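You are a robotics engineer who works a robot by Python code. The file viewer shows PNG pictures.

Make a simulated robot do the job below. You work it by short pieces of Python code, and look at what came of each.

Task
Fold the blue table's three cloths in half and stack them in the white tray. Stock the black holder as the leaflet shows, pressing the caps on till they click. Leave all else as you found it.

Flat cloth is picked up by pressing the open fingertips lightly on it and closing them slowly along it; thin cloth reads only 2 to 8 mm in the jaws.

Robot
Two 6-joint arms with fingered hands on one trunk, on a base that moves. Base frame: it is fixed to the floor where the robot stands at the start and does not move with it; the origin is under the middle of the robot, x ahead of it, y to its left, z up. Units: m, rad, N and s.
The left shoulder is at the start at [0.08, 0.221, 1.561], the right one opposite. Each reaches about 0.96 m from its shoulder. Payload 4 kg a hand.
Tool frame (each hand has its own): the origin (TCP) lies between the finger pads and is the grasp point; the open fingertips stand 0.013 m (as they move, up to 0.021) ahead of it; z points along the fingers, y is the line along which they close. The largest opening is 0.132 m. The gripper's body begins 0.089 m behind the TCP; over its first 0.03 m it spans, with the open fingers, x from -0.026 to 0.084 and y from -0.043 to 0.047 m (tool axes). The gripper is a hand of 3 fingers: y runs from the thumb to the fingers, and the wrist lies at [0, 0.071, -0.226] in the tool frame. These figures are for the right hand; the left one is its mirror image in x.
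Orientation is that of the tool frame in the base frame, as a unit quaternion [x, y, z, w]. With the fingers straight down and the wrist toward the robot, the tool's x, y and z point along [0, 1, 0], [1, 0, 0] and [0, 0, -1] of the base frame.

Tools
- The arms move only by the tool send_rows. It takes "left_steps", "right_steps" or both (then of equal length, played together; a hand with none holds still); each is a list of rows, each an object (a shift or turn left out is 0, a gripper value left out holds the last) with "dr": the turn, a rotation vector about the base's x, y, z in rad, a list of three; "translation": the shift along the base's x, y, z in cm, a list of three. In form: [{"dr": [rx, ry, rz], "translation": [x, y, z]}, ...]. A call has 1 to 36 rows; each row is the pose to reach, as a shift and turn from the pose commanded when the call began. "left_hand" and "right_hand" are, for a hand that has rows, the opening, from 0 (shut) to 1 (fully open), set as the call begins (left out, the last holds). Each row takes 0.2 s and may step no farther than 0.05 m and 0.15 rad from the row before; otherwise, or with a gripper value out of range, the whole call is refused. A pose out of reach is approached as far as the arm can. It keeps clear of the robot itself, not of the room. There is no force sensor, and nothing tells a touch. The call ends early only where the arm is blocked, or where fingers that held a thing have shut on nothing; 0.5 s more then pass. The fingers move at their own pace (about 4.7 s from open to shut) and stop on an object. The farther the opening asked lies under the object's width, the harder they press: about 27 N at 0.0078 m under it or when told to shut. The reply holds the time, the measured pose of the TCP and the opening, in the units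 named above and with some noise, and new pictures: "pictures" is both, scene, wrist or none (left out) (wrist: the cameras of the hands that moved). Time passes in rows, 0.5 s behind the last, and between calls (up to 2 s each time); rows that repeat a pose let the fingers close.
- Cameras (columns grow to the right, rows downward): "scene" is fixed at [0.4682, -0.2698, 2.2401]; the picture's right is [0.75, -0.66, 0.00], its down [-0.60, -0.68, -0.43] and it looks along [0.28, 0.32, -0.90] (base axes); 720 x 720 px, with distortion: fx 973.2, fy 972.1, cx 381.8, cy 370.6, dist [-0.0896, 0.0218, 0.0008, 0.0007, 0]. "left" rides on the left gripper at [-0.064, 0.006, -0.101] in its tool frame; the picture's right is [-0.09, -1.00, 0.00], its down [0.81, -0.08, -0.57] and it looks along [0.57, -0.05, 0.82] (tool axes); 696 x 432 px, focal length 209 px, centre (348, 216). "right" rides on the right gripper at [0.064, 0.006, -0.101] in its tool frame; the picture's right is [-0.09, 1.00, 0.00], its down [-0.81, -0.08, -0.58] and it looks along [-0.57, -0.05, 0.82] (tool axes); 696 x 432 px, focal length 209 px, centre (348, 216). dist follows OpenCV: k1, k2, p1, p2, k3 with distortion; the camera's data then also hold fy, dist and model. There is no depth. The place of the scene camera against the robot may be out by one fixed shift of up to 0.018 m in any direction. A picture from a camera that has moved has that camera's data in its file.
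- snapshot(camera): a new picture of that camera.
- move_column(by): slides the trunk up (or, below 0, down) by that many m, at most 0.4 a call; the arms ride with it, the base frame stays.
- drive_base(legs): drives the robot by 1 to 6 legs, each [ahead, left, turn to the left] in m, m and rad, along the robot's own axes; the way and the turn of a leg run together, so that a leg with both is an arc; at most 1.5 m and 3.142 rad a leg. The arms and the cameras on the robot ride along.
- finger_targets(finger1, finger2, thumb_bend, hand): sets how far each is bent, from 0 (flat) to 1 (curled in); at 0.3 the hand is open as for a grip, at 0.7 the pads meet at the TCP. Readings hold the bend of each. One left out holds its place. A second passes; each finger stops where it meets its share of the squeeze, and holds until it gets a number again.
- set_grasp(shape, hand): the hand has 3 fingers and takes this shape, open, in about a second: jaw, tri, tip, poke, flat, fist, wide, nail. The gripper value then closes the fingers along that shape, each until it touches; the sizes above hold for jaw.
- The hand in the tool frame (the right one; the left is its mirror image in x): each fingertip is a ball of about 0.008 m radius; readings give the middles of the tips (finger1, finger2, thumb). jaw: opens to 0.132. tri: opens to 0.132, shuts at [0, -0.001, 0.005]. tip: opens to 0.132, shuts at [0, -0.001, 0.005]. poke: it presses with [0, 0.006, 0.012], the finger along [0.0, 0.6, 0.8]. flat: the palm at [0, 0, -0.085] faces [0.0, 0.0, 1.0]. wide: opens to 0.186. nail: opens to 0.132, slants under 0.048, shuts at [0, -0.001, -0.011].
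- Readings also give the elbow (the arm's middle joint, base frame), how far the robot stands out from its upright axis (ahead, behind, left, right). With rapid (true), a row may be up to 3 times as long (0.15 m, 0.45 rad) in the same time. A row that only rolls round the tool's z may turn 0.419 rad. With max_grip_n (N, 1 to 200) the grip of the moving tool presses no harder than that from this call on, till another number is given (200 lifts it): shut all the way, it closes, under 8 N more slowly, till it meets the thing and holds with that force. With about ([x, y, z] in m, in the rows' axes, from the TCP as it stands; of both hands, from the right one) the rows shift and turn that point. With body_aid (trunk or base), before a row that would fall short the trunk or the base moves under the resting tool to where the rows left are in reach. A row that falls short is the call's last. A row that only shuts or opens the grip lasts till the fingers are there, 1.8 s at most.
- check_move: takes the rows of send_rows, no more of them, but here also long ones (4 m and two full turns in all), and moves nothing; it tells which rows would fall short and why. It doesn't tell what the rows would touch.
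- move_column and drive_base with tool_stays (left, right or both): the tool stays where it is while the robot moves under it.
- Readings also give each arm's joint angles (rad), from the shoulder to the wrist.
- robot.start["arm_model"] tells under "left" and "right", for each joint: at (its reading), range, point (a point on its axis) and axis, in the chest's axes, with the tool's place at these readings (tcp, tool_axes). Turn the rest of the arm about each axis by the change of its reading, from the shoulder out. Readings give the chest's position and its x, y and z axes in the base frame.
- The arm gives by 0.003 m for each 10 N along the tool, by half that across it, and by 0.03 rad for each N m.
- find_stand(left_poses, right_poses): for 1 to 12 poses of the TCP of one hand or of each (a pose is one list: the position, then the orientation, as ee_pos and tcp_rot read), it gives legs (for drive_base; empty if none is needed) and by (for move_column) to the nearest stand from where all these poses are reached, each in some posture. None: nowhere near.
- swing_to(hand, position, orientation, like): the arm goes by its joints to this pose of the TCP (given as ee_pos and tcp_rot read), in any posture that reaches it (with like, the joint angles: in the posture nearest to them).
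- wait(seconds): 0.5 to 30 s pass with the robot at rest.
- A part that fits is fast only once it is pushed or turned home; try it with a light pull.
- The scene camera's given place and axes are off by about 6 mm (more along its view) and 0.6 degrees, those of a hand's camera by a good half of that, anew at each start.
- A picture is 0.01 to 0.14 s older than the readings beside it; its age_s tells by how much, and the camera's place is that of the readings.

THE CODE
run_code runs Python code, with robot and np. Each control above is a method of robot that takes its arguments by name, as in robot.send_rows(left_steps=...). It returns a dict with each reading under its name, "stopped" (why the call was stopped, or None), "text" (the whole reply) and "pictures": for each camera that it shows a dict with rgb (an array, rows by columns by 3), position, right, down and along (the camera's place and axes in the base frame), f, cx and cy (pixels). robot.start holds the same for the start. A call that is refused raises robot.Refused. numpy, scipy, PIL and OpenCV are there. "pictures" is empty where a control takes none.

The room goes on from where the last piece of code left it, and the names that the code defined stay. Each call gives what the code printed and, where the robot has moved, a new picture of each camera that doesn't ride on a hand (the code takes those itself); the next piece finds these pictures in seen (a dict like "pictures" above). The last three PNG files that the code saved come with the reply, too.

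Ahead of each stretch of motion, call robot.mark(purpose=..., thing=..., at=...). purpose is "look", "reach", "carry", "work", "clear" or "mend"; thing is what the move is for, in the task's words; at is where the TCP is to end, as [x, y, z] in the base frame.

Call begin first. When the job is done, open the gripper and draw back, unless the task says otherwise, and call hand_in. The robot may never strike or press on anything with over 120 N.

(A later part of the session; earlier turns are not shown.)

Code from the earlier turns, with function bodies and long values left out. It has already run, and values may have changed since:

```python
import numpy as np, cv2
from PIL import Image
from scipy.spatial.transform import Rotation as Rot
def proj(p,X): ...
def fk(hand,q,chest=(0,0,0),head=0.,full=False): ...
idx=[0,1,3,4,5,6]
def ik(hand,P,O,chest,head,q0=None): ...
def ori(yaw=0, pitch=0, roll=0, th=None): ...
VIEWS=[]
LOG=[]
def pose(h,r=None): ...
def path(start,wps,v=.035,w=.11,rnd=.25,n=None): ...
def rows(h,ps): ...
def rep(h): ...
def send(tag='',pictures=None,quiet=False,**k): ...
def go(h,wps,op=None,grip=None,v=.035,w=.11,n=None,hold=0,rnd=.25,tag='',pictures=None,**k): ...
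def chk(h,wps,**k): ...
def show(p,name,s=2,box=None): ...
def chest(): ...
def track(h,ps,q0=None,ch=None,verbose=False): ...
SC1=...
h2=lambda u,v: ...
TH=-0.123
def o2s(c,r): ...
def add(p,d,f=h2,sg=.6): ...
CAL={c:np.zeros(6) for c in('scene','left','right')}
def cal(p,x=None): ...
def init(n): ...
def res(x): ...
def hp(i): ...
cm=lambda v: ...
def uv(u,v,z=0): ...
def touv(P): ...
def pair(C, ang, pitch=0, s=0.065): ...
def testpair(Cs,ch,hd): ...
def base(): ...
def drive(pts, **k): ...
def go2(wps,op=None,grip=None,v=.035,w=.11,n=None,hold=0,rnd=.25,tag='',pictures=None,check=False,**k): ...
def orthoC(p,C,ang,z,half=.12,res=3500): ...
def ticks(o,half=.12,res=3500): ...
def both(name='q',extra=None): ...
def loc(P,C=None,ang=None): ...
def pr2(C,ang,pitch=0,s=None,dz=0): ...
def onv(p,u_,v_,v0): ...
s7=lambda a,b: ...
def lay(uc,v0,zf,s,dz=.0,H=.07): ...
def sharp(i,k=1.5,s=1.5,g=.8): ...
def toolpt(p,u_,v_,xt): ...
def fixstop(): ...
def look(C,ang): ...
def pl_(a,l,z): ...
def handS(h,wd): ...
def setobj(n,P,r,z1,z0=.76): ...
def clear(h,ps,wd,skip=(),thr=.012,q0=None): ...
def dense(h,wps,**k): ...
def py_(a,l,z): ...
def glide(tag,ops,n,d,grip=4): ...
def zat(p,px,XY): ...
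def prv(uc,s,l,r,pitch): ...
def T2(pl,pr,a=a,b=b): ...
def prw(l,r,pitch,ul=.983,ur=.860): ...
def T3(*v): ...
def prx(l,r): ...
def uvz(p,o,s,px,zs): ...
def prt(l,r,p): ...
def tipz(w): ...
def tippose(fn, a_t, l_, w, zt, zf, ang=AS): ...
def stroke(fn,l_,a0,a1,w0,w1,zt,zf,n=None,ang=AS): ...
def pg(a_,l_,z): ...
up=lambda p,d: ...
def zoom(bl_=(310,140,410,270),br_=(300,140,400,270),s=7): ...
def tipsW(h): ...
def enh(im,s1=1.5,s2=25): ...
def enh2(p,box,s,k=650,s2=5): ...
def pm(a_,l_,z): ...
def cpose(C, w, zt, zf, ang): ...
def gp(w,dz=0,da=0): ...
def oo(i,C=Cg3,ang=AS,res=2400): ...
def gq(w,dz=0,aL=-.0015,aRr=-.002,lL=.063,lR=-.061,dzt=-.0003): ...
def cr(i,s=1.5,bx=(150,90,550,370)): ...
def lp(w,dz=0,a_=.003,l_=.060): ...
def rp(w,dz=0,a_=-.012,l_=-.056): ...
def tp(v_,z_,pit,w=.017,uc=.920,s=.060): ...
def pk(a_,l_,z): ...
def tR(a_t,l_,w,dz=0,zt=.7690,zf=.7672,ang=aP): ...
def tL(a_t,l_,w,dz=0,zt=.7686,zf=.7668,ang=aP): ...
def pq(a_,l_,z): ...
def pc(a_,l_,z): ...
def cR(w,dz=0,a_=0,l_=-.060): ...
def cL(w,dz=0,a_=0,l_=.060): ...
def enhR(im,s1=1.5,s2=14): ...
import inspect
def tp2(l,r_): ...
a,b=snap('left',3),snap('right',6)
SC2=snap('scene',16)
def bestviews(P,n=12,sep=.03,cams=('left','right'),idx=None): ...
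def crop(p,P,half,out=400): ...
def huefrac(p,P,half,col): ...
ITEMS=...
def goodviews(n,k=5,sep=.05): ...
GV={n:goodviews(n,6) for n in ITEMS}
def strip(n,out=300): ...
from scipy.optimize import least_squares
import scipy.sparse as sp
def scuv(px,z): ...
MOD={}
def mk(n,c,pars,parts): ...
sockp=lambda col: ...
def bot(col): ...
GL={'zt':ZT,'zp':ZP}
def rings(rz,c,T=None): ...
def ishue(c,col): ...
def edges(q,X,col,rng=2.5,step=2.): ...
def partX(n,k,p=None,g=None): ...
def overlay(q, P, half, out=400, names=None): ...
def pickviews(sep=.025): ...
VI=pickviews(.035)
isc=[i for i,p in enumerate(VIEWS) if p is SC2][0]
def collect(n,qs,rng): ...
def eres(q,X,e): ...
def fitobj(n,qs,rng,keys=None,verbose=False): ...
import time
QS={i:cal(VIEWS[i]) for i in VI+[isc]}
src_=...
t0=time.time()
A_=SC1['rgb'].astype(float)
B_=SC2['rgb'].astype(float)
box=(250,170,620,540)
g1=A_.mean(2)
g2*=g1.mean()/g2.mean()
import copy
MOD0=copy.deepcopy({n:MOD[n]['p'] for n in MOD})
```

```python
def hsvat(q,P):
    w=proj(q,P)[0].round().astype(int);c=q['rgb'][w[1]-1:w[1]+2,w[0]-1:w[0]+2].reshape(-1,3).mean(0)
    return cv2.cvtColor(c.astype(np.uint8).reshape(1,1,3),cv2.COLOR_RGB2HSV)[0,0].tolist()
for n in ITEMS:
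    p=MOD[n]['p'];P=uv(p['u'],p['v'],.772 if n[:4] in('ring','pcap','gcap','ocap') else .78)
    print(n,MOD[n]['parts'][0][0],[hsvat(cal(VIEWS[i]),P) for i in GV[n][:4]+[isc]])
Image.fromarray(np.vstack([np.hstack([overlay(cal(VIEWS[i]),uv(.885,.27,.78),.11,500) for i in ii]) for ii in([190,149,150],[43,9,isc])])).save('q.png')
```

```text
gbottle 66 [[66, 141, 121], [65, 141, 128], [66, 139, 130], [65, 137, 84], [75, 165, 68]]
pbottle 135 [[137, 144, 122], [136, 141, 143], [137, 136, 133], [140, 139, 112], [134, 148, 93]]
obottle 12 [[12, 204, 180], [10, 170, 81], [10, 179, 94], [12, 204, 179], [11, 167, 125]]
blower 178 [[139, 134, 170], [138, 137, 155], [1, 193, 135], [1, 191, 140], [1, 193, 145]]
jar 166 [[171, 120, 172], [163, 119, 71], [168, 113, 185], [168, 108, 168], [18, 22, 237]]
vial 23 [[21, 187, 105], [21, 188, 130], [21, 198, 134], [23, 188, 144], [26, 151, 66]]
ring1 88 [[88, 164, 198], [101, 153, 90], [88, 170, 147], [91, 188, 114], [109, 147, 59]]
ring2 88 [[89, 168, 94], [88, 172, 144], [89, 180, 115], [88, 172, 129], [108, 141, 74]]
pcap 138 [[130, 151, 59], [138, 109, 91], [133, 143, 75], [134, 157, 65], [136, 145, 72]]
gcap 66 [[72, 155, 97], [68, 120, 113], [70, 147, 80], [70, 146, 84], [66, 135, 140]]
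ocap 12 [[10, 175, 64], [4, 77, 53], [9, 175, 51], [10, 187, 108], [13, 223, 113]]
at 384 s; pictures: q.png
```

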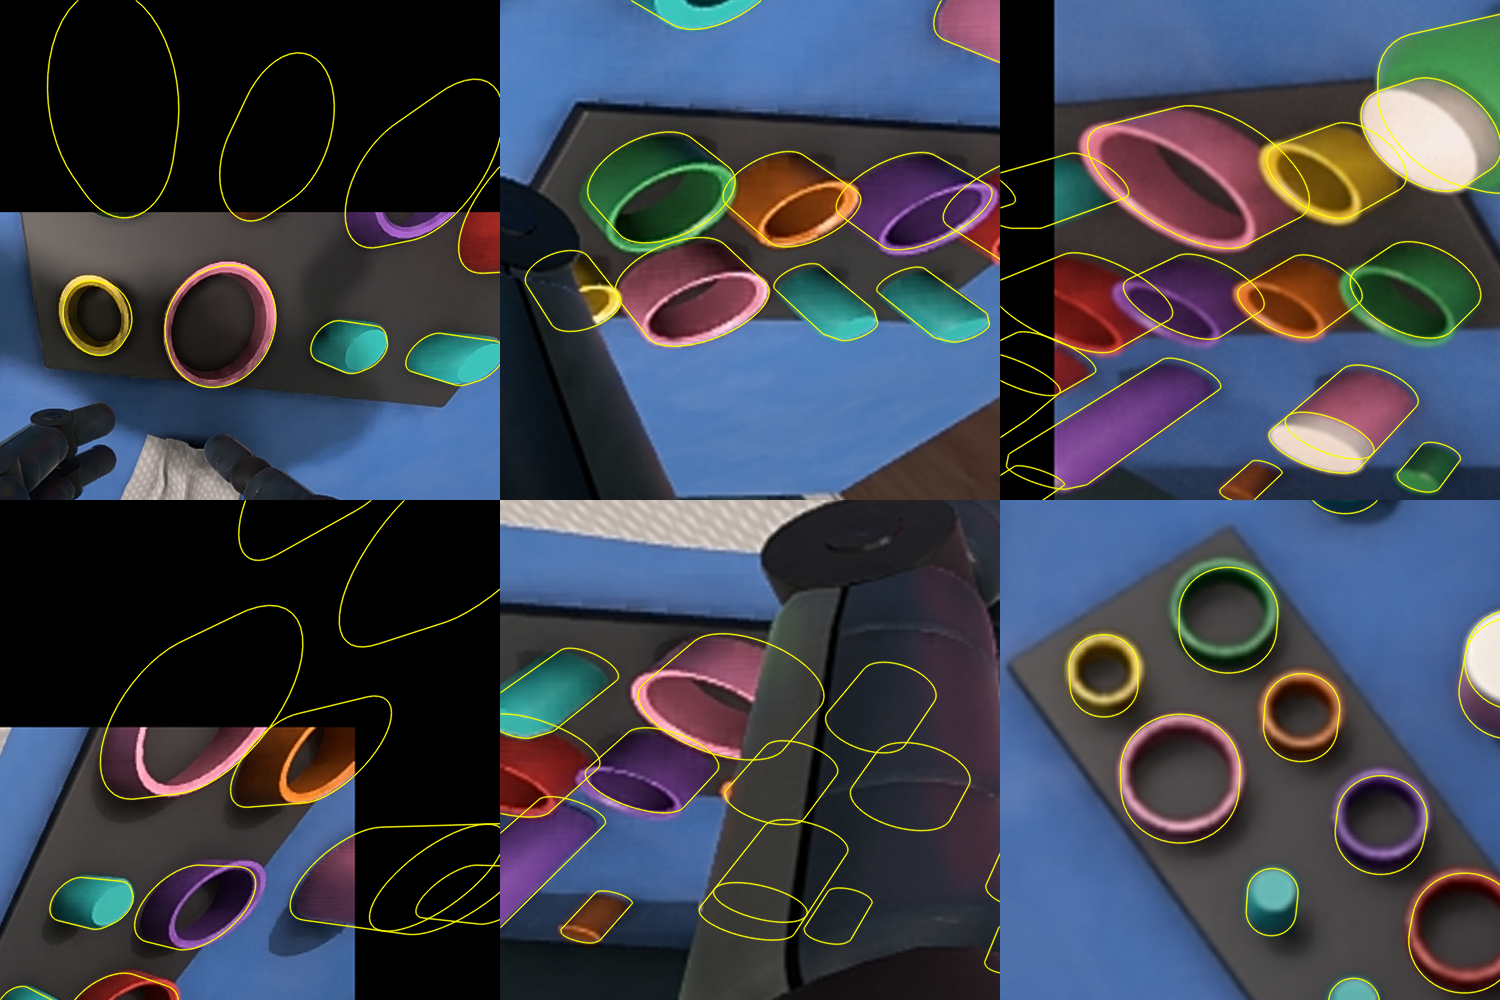

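```python
for n,px,R_ in[('gsock',(519,388),.0222),('psock',(713,644),.0192)]:
    c=scuv(px,.7886);MOD[n]['p'].update(u=float(c[0]),v=float(c[1]),R=R_,zt=.7886)
for n in('gsock','gbottle','gcap'): MOD[n]['parts'][0]=(70,MOD[n]['parts'][0][1])
for n in('gsock','psock','gbottle'):
    fitobj(n,QS,3,['u','v']);fitobj(n,QS,2,verbose=True)
DRV=[4,18,45,85,124,173,255,293,322]
def stand(i): return int(np.searchsorted(DRV,i))
STO={};VO={}
def calv(i,C=None,so=None,vo=None):
    p=VIEWS[i];q=cal(p,None if C is None else C[p['cam']])
    if p['cam']=='scene': return q
    so=STO.get(stand(i),np.zeros(3)) if so is None else so;vo=VO.get(i,np.zeros(6)) if vo is None else vo
    Rb=Rot.from_rotvec(vo[3:]+[0,0,so[2]]).as_matrix();c0=uv(.9,.3,0)
    q['position']=q['position']+np.cross([0,0,so[2]],q['position']-c0)+[so[0],so[1],0]+vo[:3]
    for k in('right','down','along'): q[k]=Rb@q[k]
    return q
def BA(VI,rng,names=None,fixobj=False,fixcal=False,nf=12,ref=None):
    names=names or list(MOD);qs={i:calv(i) for i in VI}
    ob=[(n,)+o for n in names for o in collect(n,qs,rng)];vis=sorted({o[1] for o in ob});hv=[i for i in vis if VIEWS[i]['cam']!='scene'];sts=sorted({stand(i) for i in hv})
    ix={};x0=[]
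    def reg(k,v): ix[k]=slice(len(x0),len(x0)+len(v));x0.extend(v)
    for c in CAL: reg(c,CAL[c])
    reg('g',[GL['zt'],GL['zp']])
    for n in names: reg(n,list(MOD[n]['p'].values()))
    for s_ in sts: reg(('s',s_),STO.get(s_,np.zeros(3)))
    for i in hv: reg(('v',i),VO.get(i,np.zeros(6)))
    x0=np.array(x0);pm=x0.copy();sg=np.full(len(x0),.004)
    pm[ix['scene']]=CAL['scene'] if fixcal else 0;sg[ix['scene']]=1e-5 if fixcal else [.012]*3+[.01]*3
    for c in('left','right'): pm[ix[c]]=CAL[c] if fixcal else 0;sg[ix[c]]=1e-5 if fixcal else [.0025]*3+[.005]*3
    if fixobj:
        sg[ix['g']]=1e-5
        for n in names: sg[ix[n]]=1e-5
    for s_ in sts: pm[ix[('s',s_)]]=0;sg[ix[('s',s_)]]=[.002,.002,.003]
    for i in hv: pm[ix[('v',i)]]=0;sg[ix[('v',i)]]=[.0005]*3+[.0015]*3
    def un(x): return {c:x[ix[c]] for c in CAL},dict(zip(('zt','zp'),x[ix['g']])),{n:dict(zip(MOD[n]['p'],x[ix[n]])) for n in names}
    def f(x):
        C,g,P=un(x);q={i:calv(i,C,x[ix[('s',stand(i))]],x[ix[('v',i)]]) if i in hv else calv(i,C) for i in vis}
        Xs={(n,k):partX(n,k,P[n],g) for n in names for k in range(len(MOD[n]['parts']))}
        r=np.concatenate([eres(q[vi],Xs[n,k],e)*(1.5 if vi not in hv else 1) for n,vi,k,e in ob])
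        r=np.sign(r)*.5*np.sqrt(np.log1p((r/.5)**2))/.9
        return np.r_[r,(x-pm)/sg]
    N=sum(len(o[3]['t']) for o in ob);J=sp.lil_matrix((N+len(x0),len(x0)),dtype=bool);r0=0
    for n,vi,k,e in ob:
        sl=slice(r0,r0+len(e['t']));r0=sl.stop
        for key in [VIEWS[vi]['cam'],'g',n]+([('s',stand(vi)),('v',vi)] if vi in hv else []): J[sl,ix[key]]=True
    for k in range(len(x0)): J[N+k,k]=True
    from scipy.optimize._numdiff import approx_derivative,group_columns
    J=J.tocsr();gr=group_columns(J);x=x0.copy()
    for it in range(nf):
        r=f(x);Jm=approx_derivative(f,x,method='2-point',abs_step=2e-6,f0=r,sparsity=(J,gr));Hh=(Jm.T@Jm).toarray();dx=-np.linalg.solve(Hh,Jm.T@r)
        for al in(1,.5,.2):
            if (f(x+al*dx)**2).sum()<(r**2).sum(): x=x+al*dx;break
    C,g,P=un(x);CAL.update(C);GL.update({k:float(v) for k,v in g.items()})
    for n in names: MOD[n]['p'].update({k:float(v) for k,v in P[n].items()})
    for s_ in sts: STO[s_]=x[ix[('s',s_)]]
    for i in hv: VO[i]=x[ix[('v',i)]]
    print('N',N,'med',np.median(np.abs(f(x)[:N])).round(3));sd=np.sqrt(np.diag(np.linalg.inv(Hh)));return {k:sd[v] for k,v in ix.items()}
CAL0=copy.deepcopy(CAL);t0=time.time()
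BA(VI+[isc],2.5,nf=4);sd=BA(VI+[isc],1.5,nf=4);print(time.time()-t0)
for c in CAL: print(c,CAL[c].round(4),sd[c].round(4))
print(GL,{k:(v*1000).round(1).tolist() for k,v in STO.items()})
for n in MOD: print(n,{k:round(v,4) for k,v in MOD[n]['p'].items()})
```

```text
gsock {'u': 0.9136, 'v': 0.3301, 'R': 0.0222, 'zt': 0.788} views 26 med 0.93
psock {'u': 0.9124, 'v': 0.2103, 'R': 0.0197, 'zt': 0.7885} views 33 med 0.68
gbottle {'u': 0.8229, 'v': 0.4481, 'R': 0.0187, 'z1': 0.8324, 'R2': 0.0145, 'z2': 0.8378, 'Rn': 0.0109, 'z3': 0.8466, 'z4': 0.8519} views 36 med 0.63
N 19743 med 0.233
N 21096 med 0.195
8.252529621124268
scene [-0.0041  0.0055  0.0211 -0.0031  0.0049  0.0047] [0.0032 0.0029 0.0015 0.0018 0.002  0.0014]
left [-0.0017  0.0003  0.003   0.0043  0.0016  0.0012] [0.0003 0.0004 0.0004 0.0005 0.0006 0.0007]
right [ 0.0012 -0.0017 -0.0012  0.      0.0032  0.0008] [0.0003 0.0004 0.0003 0.0005 0.0006 0.0007]
{'zt': 0.7612633758310954, 'zp': 0.7685580926208035} {1: [1.5, -0.1, -0.1], 2: [1.4, 0.7, -0.3], 3: [1.8, 1.0, -0.3], 4: [1.7, 1.1, 1.2], 5: [1.9, 0.8, -0.3], 6: [1.6, 1.0, 0.4], 7: [2.0, 0.9, 0.1], 8: [1.8, 1.1, 0.2], 9: [1.9, 0.9, -0.5]}
gsock {'u': 0.9152, 'v': 0.3324, 'R': 0.023, 'zt': 0.787}
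osock {'u': 0.9148, 'v': 0.2726, 'R': 0.0174, 'zt': 0.7872}
psock {'u': 0.9145, 'v': 0.2124, 'R': 0.0202, 'zt': 0.787}
rsock {'u': 0.9141, 'v': 0.1506, 'R': 0.0244, 'zt': 0.787}
ysock {'u': 0.8543, 'v': 0.338, 'R': 0.0161, 'zt': 0.7871}
ksock {'u': 0.8539, 'v': 0.2779, 'R': 0.0267, 'zt': 0.787}
peg1 {'u': 0.8534, 'v': 0.2081, 'R': 0.0113, 'z1': 0.7907, 'Rt': 0.009, 'zt': 0.7949}
peg2 {'u': 0.853, 'v': 0.148, 'R': 0.0113, 'z1': 0.7906, 'Rt': 0.009, 'zt': 0.7947}
gbottle {'u': 0.824, 'v': 0.4497, 'R': 0.0188, 'z1': 0.83, 'R2': 0.0142, 'z2': 0.8354, 'Rn': 0.011, 'z3': 0.8438, 'z4': 0.8498}
pbottle {'u': 0.9873, 'v': 0.1128, 'R': 0.0159, 'z1': 0.8203, 'R2': 0.013, 'z2': 0.8252, 'Rn': 0.0096, 'z3': 0.834, 'z4': 0.84}
obottle {'u': 0.8848, 'v': 0.0599, 'R': 0.0133, 'z1': 0.8102, 'R2': 0.0113, 'z2': 0.8152, 'Rn': 0.0081, 'z3': 0.8236, 'z4': 0.8298}
blower {'u': 0.9658, 'v': 0.0366, 'Rf': 0.0198, 'z1': 0.775, 'Ra': 0.0229, 'Rb': 0.0235, 'Rc': 0.0185, 'Rd': 0.0097, 'z2': 0.8308}
jar {'u': 1.0033, 'v': 0.2348, 'R': 0.0223, 'z1': 0.7923, 'zt': 0.8009}
vial {'u': 1.1139, 'v': 0.5994, 'R': 0.0114, 'z1': 0.7961}
ring1 {'u': 1.0068, 'v': 0.3654, 'R': 0.0199, 'zt': 0.7802}
ring2 {'u': 1.0976, 'v': 0.516, 'R': 0.0195, 'zt': 0.781}
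pcap {'u': 1.1093, 'v': 0.3308, 'R': 0.0121, 'zt': 0.7812}
gcap {'u': 1.0727, 'v': 0.2338, 'R': 0.0134, 'zt': 0.7811}
ocap {'u': 1.092, 'v': 0.0756, 'R': 0.0103, 'zt': 0.7811}
at 384 s; pictures: none, as the robot has not moved
```

```python
src_=inspect.getsource(BA).replace("[.002,.002,.003]","[.0001,.0001,.0002]").replace("sg=np.full(len(x0),.004)","sg=np.full(len(x0),.02)");exec(src_);BA_SRC=src_
VI=pickviews(.02);print(len(VI))
BA(VI+[isc],2,nf=6);sd=BA(VI+[isc],1.5,nf=8)
for c in CAL: print(c,CAL[c].round(4),sd[c].round(4))
print(GL,{k:(v*1000).round(1).tolist() for k,v in STO.items()})
for n in MOD: print(n,{k:round(v,4) for k,v in MOD[n]['p'].items()},(sd[n][:2]*1000).round(2))
# bore radii: radial brightness profiles on the top plane of view 190 and others
def orthoO(q,n,z,half=.032,out=480):
    p=MOD[n]['p'];return orthoC(q,uv(p['u'],p['v'],z),TH,z,half,out/2/half)[:out,:out]
ims=[orthoO(calv(190),'ysock',.787),orthoO(calv(190),'ksock',.787),orthoO(calv(149),'ring1',.780),orthoO(calv(149),'gsock',.787)]
Image.fromarray(np.hstack([i[:479,:479] for i in ims])).save('q.png')
```

```text
88
N 29470 med 0.208
N 29471 med 0.192
scene [-0.0059  0.0094  0.022  -0.0016  0.0055  0.0043] [0.003  0.0028 0.0012 0.0017 0.0019 0.0009]
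left [-0.0021  0.      0.0032  0.0045  0.0017  0.001 ] [0.0001 0.0002 0.0002 0.0004 0.0004 0.0004]
right [ 0.0017 -0.0019 -0.0008 -0.0002  0.0035  0.0007] [0.0002 0.0002 0.0003 0.0004 0.0004 0.0004]
{'zt': 0.7608464188531541, 'zp': 0.7681868486637362} {1: [-0.0, -0.1, 0.0], 2: [0.0, 0.0, -0.0], 3: [-0.0, 0.0, -0.0], 4: [0.0, 0.0, 0.0], 5: [0.0, -0.0, -0.0], 6: [-0.0, 0.0, 0.0], 7: [0.0, 0.0, -0.0], 8: [0.0, 0.0, -0.0], 9: [0.0, 0.0, -0.0]}
gsock {'u': 0.9136, 'v': 0.3318, 'R': 0.023, 'zt': 0.7866} [0.14 0.15]
osock {'u': 0.9133, 'v': 0.272, 'R': 0.0174, 'zt': 0.7868} [0.15 0.16]
psock {'u': 0.9129, 'v': 0.2118, 'R': 0.0202, 'zt': 0.7866} [0.15 0.16]
rsock {'u': 0.9125, 'v': 0.15, 'R': 0.0244, 'zt': 0.7865} [0.17 0.17]
ysock {'u': 0.8528, 'v': 0.3373, 'R': 0.0161, 'zt': 0.7867} [0.14 0.13]
ksock {'u': 0.8524, 'v': 0.2773, 'R': 0.0267, 'zt': 0.7866} [0.14 0.14]
peg1 {'u': 0.8519, 'v': 0.2074, 'R': 0.0113, 'z1': 0.7904, 'Rt': 0.0091, 'zt': 0.7944} [0.14 0.14]
peg2 {'u': 0.8515, 'v': 0.1474, 'R': 0.0113, 'z1': 0.7902, 'Rt': 0.009, 'zt': 0.7943} [0.15 0.16]
gbottle {'u': 0.8224, 'v': 0.4489, 'R': 0.0188, 'z1': 0.8295, 'R2': 0.0142, 'z2': 0.8349, 'Rn': 0.011, 'z3': 0.8433, 'z4': 0.8493} [0.14 0.13]
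pbottle {'u': 0.9857, 'v': 0.1123, 'R': 0.0159, 'z1': 0.8197, 'R2': 0.013, 'z2': 0.8248, 'Rn': 0.0096, 'z3': 0.8336, 'z4': 0.8395} [0.18 0.18]
obottle {'u': 0.8833, 'v': 0.0593, 'R': 0.0133, 'z1': 0.8097, 'R2': 0.0114, 'z2': 0.8147, 'Rn': 0.0082, 'z3': 0.8232, 'z4': 0.8293} [0.17 0.17]
blower {'u': 0.9643, 'v': 0.0361, 'Rf': 0.0198, 'z1': 0.775, 'Ra': 0.0231, 'Rb': 0.0235, 'Rc': 0.0183, 'Rd': 0.009, 'z2': 0.8308} [0.2  0.19]
jar {'u': 1.0017, 'v': 0.2343, 'R': 0.0223, 'z1': 0.7919, 'zt': 0.8005} [0.16 0.18]
vial {'u': 1.113, 'v': 0.5989, 'R': 0.0115, 'z1': 0.7953} [0.39 0.2 ]
ring1 {'u': 1.0052, 'v': 0.3648, 'R': 0.0198, 'zt': 0.7798} [0.15 0.16]
ring2 {'u': 1.0959, 'v': 0.5154, 'R': 0.0195, 'zt': 0.7806} [0.25 0.2 ]
pcap {'u': 1.1077, 'v': 0.3302, 'R': 0.0122, 'zt': 0.7808} [0.22 0.23]
gcap {'u': 1.0711, 'v': 0.2333, 'R': 0.0135, 'zt': 0.7806} [0.18 0.2 ]
ocap {'u': 1.0905, 'v': 0.075, 'R': 0.0103, 'zt': 0.7807} [0.22 0.25]
at 384 s; pictures: q.png
```

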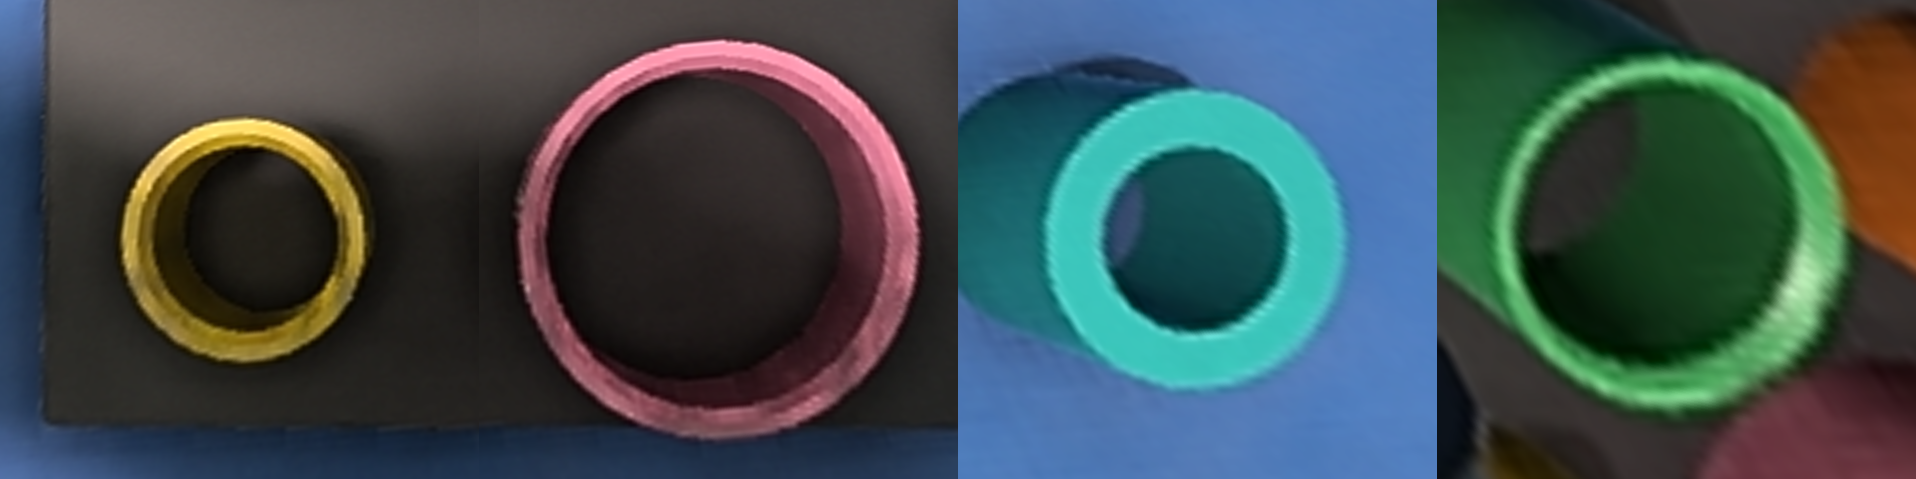

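```python
D=[(r['left_width'],r['left_bend'][0],r['left_fingertips'][0][1],r['left_fingertips'][0][2],r['left_fingertips'][2][1],r['left_fingertips'][2][2]) for t,r in LOG if r.get('left_shape')=='jaw']
D=np.array(D)
for lo in np.arange(0,.14,.012):
    m=(D[:,0]>=lo)&(D[:,0]<lo+.012)
    if m.any(): print(m.sum(),np.median(D[m],0).round(4))
def drawS(q,h,P,O,wd,box,s):
    im=np.array(Image.fromarray(q['rgb']).crop(box).resize((int((box[2]-box[0])*s),int((box[3]-box[1])*s)),Image.LANCZOS))
    for hh,PP,OO in zip(h,P,O):
        S=handS(hh,wd)[-9:];X=S[:,:3]@OO.T+PP;w=proj(q,X)
        for x_,w_,r_ in zip(X,w,S[:,3]):
            cv2.circle(im,tuple(((w_+.5-box[:2])*s).astype(int).tolist()),int(q['f']*r_/((x_-q['position'])@q['along'])*s),(255,255,0),1,cv2.LINE_AA)
    return im
Image.fromarray(drawS(cal(SC2),['left','right'],[pose('left')[0],pose('right')[0]],[pose('left')[1],pose('right')[1]],.017,(150,0,450,260),4.5)).save('q.png')
show(np.vstack([a['rgb'][230:],b['rgb'][230:]]),'s',2.3)
```

```text
72 [ 0.0032  0.71    0.0061  0.0045 -0.0049  0.0018]
26 [ 0.0172  0.65    0.0173  0.0048 -0.0166  0.0041]
9 [ 0.0264  0.62    0.0214  0.0054 -0.0217  0.0039]
20 [ 0.044   0.57    0.0304  0.0045 -0.0312  0.0039]
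31 [ 0.056   0.53    0.0368  0.0049 -0.0373  0.0039]
7 [ 0.068   0.5     0.0413  0.0048 -0.0431  0.0045]
3 [ 0.0808  0.46    0.0482  0.0056 -0.0491  0.0044]
6 [ 0.0928  0.42    0.054   0.0048 -0.0566  0.0045]
1 [ 0.1116  0.35    0.0654  0.0059 -0.0636  0.0043]
2 [ 0.1256  0.32    0.0705  0.0053 -0.0726  0.0039]
1 [ 0.132   0.3     0.0747  0.005  -0.0748  0.0049]
at 384 s; pictures: q.png, s.png
```

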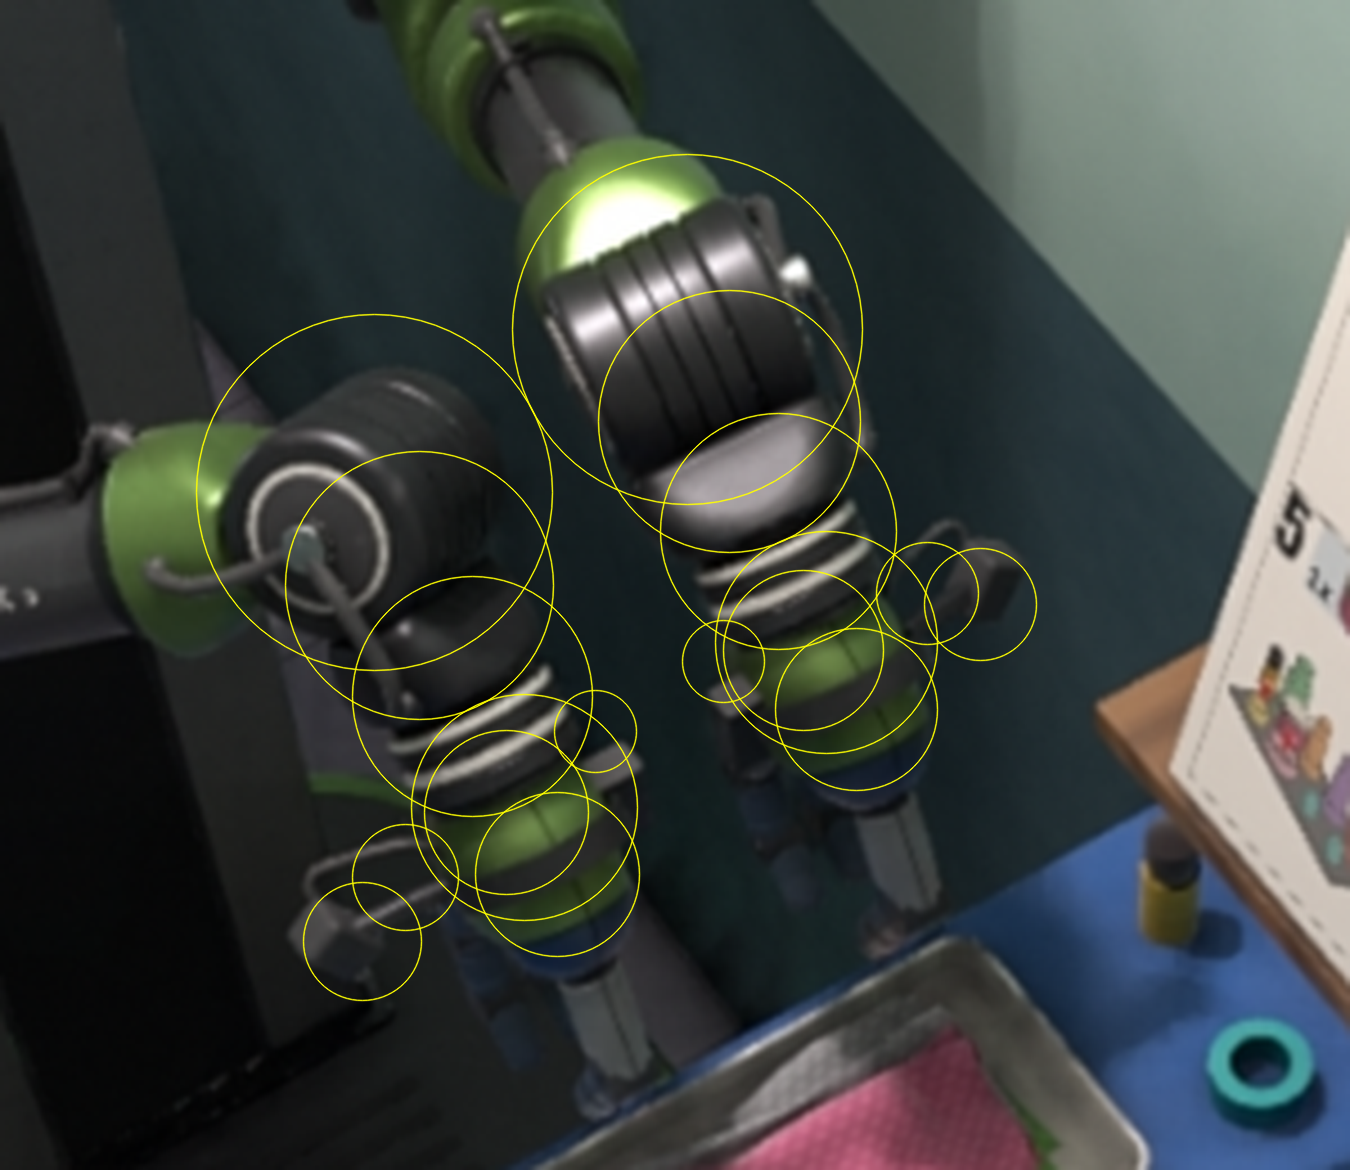

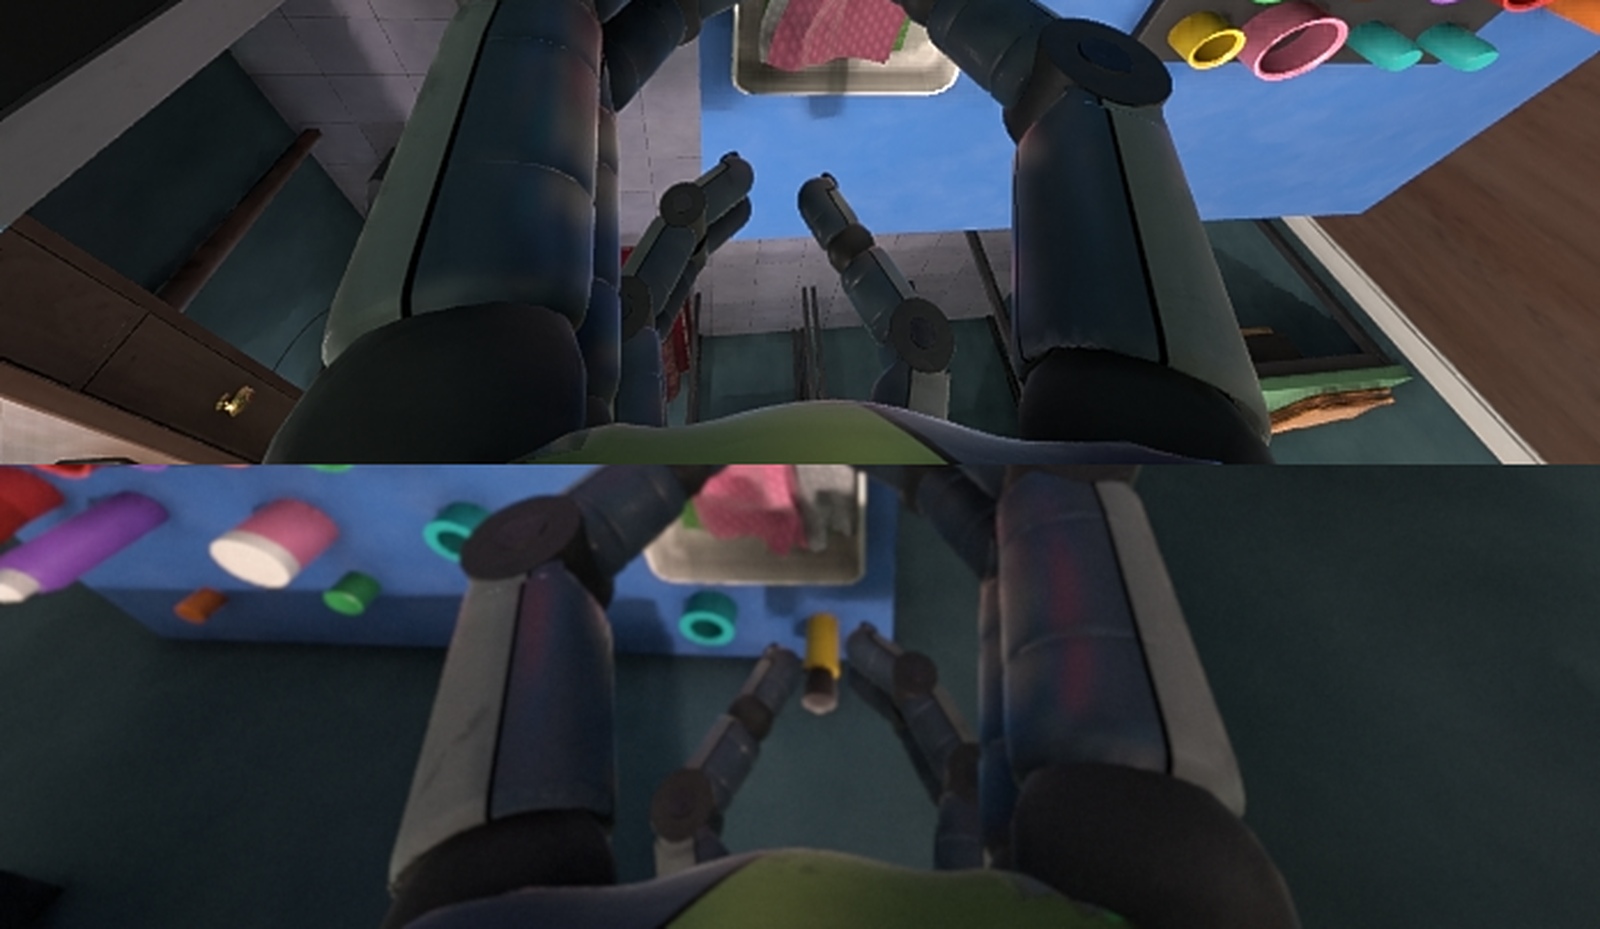

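```python
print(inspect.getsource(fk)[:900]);print(idx)
def gori(yaw,a=0,b=0):
    # closing direction at azimuth yaw (table frame); a leans the wrist toward the fingers' side
    return ori(yaw)@Rot.from_euler('xy',[a,b],degrees=True).as_matrix()
print(gori(180,14).round(2),ori(180,14).round(2))
def C_(n,z): p=MOD[n]['p'];return uv(p['u'],p['v'],z)
def ikbest(h,P,O,c,hd):
    best=None
    sg=-1 if h=='left' else 1
    for s_ in([0,.2,0,1.3,0,-1,-2.5],[0,.2,0,1.3,0,-1,2.5],[0,.2,0,1.3,.6,-1.2,1.5],[0,.2,0,1.3,-.6,-1.2,-1.5]):
        r=ik(h,P,O,c,hd,s_)
        if best is None or (r[1]<1e-4 and (best[1]>1e-4 or r[2]>best[2])) or (best[1]>1e-4 and r[1]<best[1]): best=r
    return best
def scan(h,n,z,a_,ub,zc,yaws):
    c=uv(ub,.29,zc);o=[]
    for y in yaws:
        q,e,m=ikbest(h,C_(n,z),gori(y,a_),c,TH);o.append('%5.2f%s'%(m,'+' if q[6]>0 else '-') if e<1e-4 else '   x  ')
    return ' '.join(o)
Y=[90,120,135,150,165,180,195,210,225,240,270]
for ub,zc in((.36,1.373),(.36,1.27),(.31,1.22)):
    print(ub,zc,Y)
    for h,n,z,a_ in[('left','pcap',.775,14),('left','vial',.80,15),('left','ring2',.775,10),('left','gsock',.83,0),('left','psock',.85,14),('left','ysock',.80,15),('left','peg1',.78,10),('right','ocap',.775,11),('right','gcap',.775,8),('right','pcap',.775,14),('right','osock',.83,0),('right','pbottle',.81,0),('right','ksock',.80,0)]:
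        print('%5s %7s'%(h,n),scan(h,n,z,a_,ub,zc,Y))
```

```text
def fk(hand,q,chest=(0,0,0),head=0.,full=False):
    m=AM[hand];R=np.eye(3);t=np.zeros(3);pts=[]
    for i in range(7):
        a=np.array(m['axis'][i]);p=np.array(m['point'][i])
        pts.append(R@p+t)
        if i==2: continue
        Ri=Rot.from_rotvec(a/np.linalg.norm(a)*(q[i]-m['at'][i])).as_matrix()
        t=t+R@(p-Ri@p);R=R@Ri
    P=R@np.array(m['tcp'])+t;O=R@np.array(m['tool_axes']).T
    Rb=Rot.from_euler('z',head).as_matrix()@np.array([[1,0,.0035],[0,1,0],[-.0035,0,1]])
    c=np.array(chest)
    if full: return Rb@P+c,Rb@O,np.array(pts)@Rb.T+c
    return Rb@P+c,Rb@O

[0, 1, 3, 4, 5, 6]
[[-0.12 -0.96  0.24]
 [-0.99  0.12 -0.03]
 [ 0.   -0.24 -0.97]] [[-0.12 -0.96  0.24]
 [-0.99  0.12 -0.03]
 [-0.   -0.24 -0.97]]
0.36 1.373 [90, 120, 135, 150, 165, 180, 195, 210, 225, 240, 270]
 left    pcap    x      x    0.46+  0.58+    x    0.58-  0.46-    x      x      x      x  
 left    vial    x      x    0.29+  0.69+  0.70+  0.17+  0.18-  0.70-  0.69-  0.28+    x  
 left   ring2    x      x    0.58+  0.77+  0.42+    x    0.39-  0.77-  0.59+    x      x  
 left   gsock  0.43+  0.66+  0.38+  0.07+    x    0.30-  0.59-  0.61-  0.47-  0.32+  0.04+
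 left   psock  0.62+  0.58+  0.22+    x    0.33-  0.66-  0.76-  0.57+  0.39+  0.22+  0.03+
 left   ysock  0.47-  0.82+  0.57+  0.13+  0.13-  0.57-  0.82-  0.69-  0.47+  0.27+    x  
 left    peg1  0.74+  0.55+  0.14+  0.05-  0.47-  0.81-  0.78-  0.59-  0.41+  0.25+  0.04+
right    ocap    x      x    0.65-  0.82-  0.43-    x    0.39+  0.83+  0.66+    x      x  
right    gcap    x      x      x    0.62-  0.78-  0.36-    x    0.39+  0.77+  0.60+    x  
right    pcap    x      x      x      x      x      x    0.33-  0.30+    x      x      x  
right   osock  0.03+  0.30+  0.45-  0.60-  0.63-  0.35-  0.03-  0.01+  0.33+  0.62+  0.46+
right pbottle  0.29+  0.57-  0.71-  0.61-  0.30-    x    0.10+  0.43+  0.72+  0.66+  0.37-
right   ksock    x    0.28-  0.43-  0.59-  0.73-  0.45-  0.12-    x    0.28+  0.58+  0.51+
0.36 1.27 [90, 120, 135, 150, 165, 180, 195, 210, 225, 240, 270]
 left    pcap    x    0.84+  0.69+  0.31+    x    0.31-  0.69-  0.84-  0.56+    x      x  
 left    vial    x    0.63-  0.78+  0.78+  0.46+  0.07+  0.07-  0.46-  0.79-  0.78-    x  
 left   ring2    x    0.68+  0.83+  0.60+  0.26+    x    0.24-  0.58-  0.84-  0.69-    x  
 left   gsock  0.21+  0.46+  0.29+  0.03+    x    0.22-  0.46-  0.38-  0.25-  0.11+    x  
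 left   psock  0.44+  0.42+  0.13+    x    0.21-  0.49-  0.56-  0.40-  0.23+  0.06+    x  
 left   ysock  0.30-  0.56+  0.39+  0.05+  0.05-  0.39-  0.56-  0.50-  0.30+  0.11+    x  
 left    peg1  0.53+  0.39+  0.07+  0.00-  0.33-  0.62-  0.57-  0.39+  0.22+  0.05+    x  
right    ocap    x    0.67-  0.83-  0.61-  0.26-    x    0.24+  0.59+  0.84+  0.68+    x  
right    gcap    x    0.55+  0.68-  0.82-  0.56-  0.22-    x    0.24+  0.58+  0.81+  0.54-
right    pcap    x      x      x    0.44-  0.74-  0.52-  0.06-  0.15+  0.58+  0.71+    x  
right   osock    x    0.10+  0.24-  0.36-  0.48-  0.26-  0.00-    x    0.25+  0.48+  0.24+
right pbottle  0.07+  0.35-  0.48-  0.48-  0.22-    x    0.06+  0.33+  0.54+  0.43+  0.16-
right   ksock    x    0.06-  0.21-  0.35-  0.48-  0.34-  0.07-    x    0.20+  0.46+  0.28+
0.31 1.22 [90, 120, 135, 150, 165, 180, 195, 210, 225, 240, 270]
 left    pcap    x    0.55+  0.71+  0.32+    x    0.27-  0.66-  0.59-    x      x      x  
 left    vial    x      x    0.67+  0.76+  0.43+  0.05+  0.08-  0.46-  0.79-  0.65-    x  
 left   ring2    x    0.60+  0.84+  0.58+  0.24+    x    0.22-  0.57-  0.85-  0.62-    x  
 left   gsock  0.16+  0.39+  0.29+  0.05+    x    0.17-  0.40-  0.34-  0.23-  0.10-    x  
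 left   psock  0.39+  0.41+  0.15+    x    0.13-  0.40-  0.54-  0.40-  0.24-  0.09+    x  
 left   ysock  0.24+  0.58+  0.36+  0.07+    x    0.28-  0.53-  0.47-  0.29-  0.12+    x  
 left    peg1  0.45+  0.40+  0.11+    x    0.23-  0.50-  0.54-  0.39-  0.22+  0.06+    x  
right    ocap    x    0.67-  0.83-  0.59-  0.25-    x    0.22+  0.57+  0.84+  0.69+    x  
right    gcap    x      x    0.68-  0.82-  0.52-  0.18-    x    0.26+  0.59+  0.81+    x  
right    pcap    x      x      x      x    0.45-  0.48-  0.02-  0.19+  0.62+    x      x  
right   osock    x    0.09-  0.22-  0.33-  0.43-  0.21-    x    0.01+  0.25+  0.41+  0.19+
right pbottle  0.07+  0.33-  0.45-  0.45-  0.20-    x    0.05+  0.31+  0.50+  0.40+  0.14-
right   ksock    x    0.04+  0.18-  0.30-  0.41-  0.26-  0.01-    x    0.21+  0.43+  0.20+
at 384 s; pictures: none, as the robot has not moved
```

```python
def ikn(h,P,O,c,hd):
    best=None
    for s_ in([0,.2,0,1.5,0,-1,-2.5],[0,.2,0,1.5,-.9,-1.2,-1.5],[0,.5,0,.9,-1.2,-.6,-1.5],[0,.2,0,1.5,.5,-.8,-2.9]):
        r=ik(h,P,O,c,hd,s_)
        if r[1]<1e-4 and r[0][5]<0 and r[0][6]<.5: return r
        if best is None or r[1]<best[1]: best=r
    return best
TESTS=[('left','pcap',.775,14,185),('left','vial',.80,12,215),('left','ring2',.775,10,215),('left','gbottle',.82,0,210),('left','gsock',.83,0,195),('left','psock',.85,14,190),('left','ysock',.80,12,240),('left','peg1',.78,10,225),('right','ocap',.775,11,155),('right','gcap',.775,8,170),('right','osock',.83,0,170),('right','pbottle',.81,0,150),('right','obottle',.80,0,150),('right','ksock',.80,0,120)]
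for ub,zc in((.31,1.27),(.36,1.30),(.42,1.373)):
    print(ub,zc)
    for h,n,z,a_,y in TESTS:
        q,e,m=ikn(h,C_(n,z),gori(y,a_),uv(ub,.29,zc),TH);print('  %5s %7s'%(h,n),y,q[idx].round(2),round(e,4),round(m,2))
Image.fromarray(np.vstack([np.hstack([VIEWS[i]['rgb'] for i in(1,2)]),np.hstack([VIEWS[i]['rgb'] for i in(5,6)])])).save('q.png')
print([(t,r['robot x, y, heading'],touv(np.r_[r['robot x, y, heading'][:2],0]).round(3).tolist(),r['stopped']) for t,r in LOG if t=='drive'])
```

```text
0.31 1.27
   left    pcap 185 [-0.31  0.78  0.75 -0.51 -0.69 -2.49] 0.0 0.51
   left    vial 215 [ 0.03  0.78  0.83 -0.59 -0.88 -2.36] 0.0 0.64
   left   ring2 215 [-0.09  0.75  0.83 -0.65 -0.95 -2.22] 0.0 0.78
   left gbottle 210 [-0.25  0.1   2.01 -0.47 -1.57 -2.5 ] 0.0 0.43
   left   gsock 195 [-0.4   0.39  1.64 -0.41 -1.46 -2.55] 0.0 0.45
   left   psock 190 [-0.67  0.43  1.57 -0.67 -1.32 -2.37] 0.0 0.64
   left   ysock 240 [-0.59  0.33  1.58 -0.95 -1.83 -1.8 ] 0.0 0.18
   left    peg1 225 [-0.77  0.47  1.32 -0.88 -1.7  -1.75] 0.0 0.31
  right    ocap 155 [-0.09  0.67  0.96 -0.53 -0.89 -2.44] 0.0 0.56
  right    gcap 170 [-0.3   0.7   0.92 -0.45 -0.9  -2.52] 0.0 0.48
  right   osock 170 [-0.44  0.41  1.62 -0.38 -1.43 -2.59] 0.0 0.41
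  right pbottle 150 [-0.14  0.49  1.42 -0.42 -1.35 -2.5 ] 0.0 0.5
  right obottle 150 [-0.06  0.21  1.82 -0.37 -1.42 -2.62] 0.0 0.38
  right   ksock 120 [-0.56  0.39  1.55 -0.74 -1.87 -1.79] 0.0 0.13
0.36 1.3
   left    pcap 185 [-0.33  0.59  1.   -0.5  -0.75 -2.5 ] 0.0 0.5
   left    vial 215 [ 0.04  0.59  1.08 -0.56 -0.93 -2.4 ] 0.0 0.6
   left   ring2 215 [-0.1   0.56  1.07 -0.64 -1.   -2.25] 0.0 0.75
   left gbottle 210 [-0.29 -0.05  2.09 -0.49 -1.53 -2.44] 0.0 0.47
   left   gsock 195 [-0.45  0.25  1.76 -0.44 -1.45 -2.5 ] 0.0 0.5
   left   psock 190 [-0.73  0.31  1.66 -0.71 -1.34 -2.3 ] 0.0 0.67
   left   ysock 240 [-0.65  0.21  1.66 -0.95 -1.85 -1.74] 0.0 0.16
   left    peg1 225 [-0.84  0.36  1.4  -0.89 -1.73 -1.68] 0.0 0.27
  right    ocap 155 [-0.1   0.5   1.17 -0.52 -0.92 -2.45] 0.0 0.55
  right    gcap 170 [-0.33  0.53  1.13 -0.46 -0.94 -2.51] 0.0 0.49
  right   osock 170 [-0.48  0.27  1.73 -0.41 -1.43 -2.54] 0.0 0.46
  right pbottle 150 [-0.16  0.34  1.57 -0.43 -1.35 -2.48] 0.0 0.52
  right obottle 150 [-0.07  0.05  1.91 -0.37 -1.37 -2.59] 0.0 0.41
  right   ksock 120 [-0.61  0.26  1.65 -0.74 -1.89 -1.73] 0.0 0.12
0.42 1.373
   left    pcap 185 [-0.37  0.43  1.05 -0.61 -0.68 -2.36] 0.0 0.64
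   left    vial 215 [ 0.04  0.4   1.17 -0.6  -0.85 -2.34] 0.0 0.66
   left   ring2 215 [-0.11  0.38  1.14 -0.69 -0.92 -2.16] 0.0 0.84
   left gbottle 210 [-0.35 -0.25  2.07 -0.53 -1.35 -2.27] 0.0 0.5
   left   gsock 195 [-0.51  0.07  1.77 -0.48 -1.33 -2.37] 0.0 0.63
   left   psock 190 [-0.82  0.16  1.65 -0.79 -1.28 -2.12] 0.0 0.73
   left   ysock 240 [-0.74  0.07  1.63 -0.92 -1.82 -1.54] 0.0 0.19
   left    peg1 225 [-0.94  0.25  1.35 -0.87 -1.7  -1.49] 0.0 0.31
  right    ocap 155 [-0.11  0.33  1.22 -0.58 -0.82 -2.36] 0.0 0.65
  right    gcap 170 [-0.36  0.37  1.18 -0.53 -0.85 -2.39] 0.0 0.61
  right   osock 170 [-0.55  0.09  1.75 -0.46 -1.3  -2.41] 0.0 0.59
  right pbottle 150 [-0.18  0.15  1.61 -0.46 -1.23 -2.4 ] 0.0 0.6
  right obottle 150 [-0.08 -0.14  1.9  -0.4  -1.19 -2.5 ] 0.0 0.5
  right   ksock 120 [-0.7   0.1   1.64 -0.71 -1.81 -1.55] 0.0 0.19
[('drive', [0.3359, 0.1967, -0.111], [0.309, 0.236], None), ('drive', [0.2563, 0.052, -0.123], [0.248, 0.083], None), ('drive', [0.9206, 0.8996, -1.674], [0.803, 1.006], None), ('drive', [0.8724, 0.8713, -1.692], [0.759, 0.972], None), ('drive', [0.9323, 0.9049, -1.692], [0.814, 1.012], None), ('drive', [0.8692, 0.8715, -1.697], [0.756, 0.972], None), ('drive', [0.9336, 0.8997, -1.692], [0.816, 1.007], None), ('drive', [0.8583, 0.9055, -1.693], [0.741, 1.004], None), ('drive', [0.9348, 0.8988, -1.694], [0.817, 1.007], None)]
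at 384 s; pictures: q.png
```

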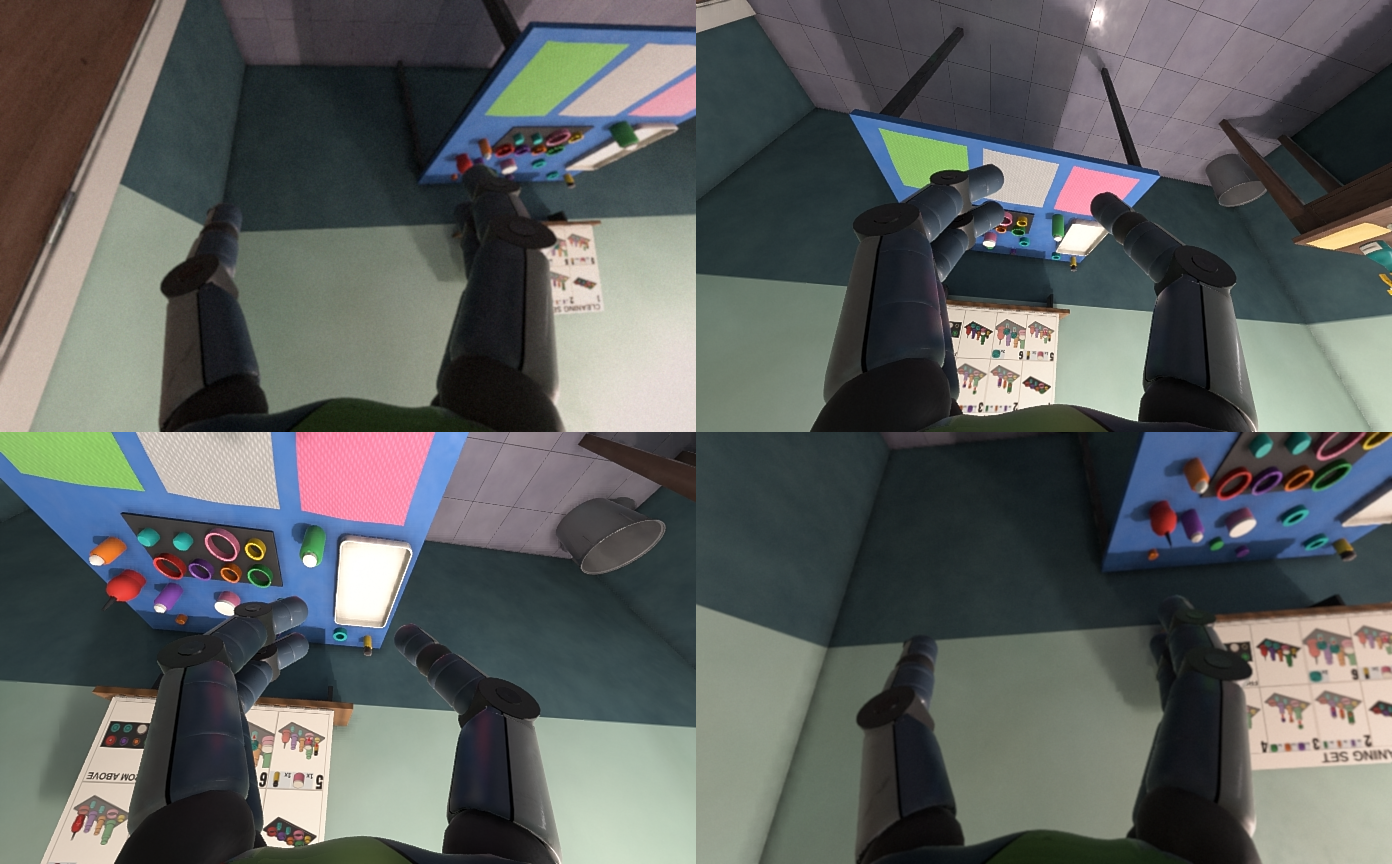

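```python
ims=[]
for P in (uv(1.12,.50,.96),uv(1.12,.10,.96)):
    bv=[o for o in bestviews(P,60,.08)]
    print([(o[1],o[4],o[5]) for o in bv[:12]])
    ims.append(np.hstack([crop(VIEWS[o[1]],P,.13,300) for o in bv[:6]]));ims.append(np.hstack([crop(VIEWS[o[1]],P,.13,300) for o in bv[6:12]]+[np.zeros((300,300,3),np.uint8)]*(12-min(12,len(bv)))))
Image.fromarray(np.vstack(ims)).save('q.png')
```

```text
[(7, [0.619, 0.501], 1.024), (5, [0.619, 0.501], 1.153), (2, [0.28, 0.3], 1.153), (8, [0.621, -0.225], 1.066), (6, [0.62, -0.226], 1.196), (1, [0.359, -0.421], 1.195)]
[(126, [0.787, 0.558], 0.938), (8, [0.621, -0.225], 1.066), (260, [0.792, 0.628], 0.887), (6, [0.62, -0.226], 1.196), (7, [0.619, 0.501], 1.024), (5, [0.619, 0.501], 1.153), (2, [0.28, 0.3], 1.153), (1, [0.359, -0.421], 1.195)]
at 384 s; pictures: q.png
```

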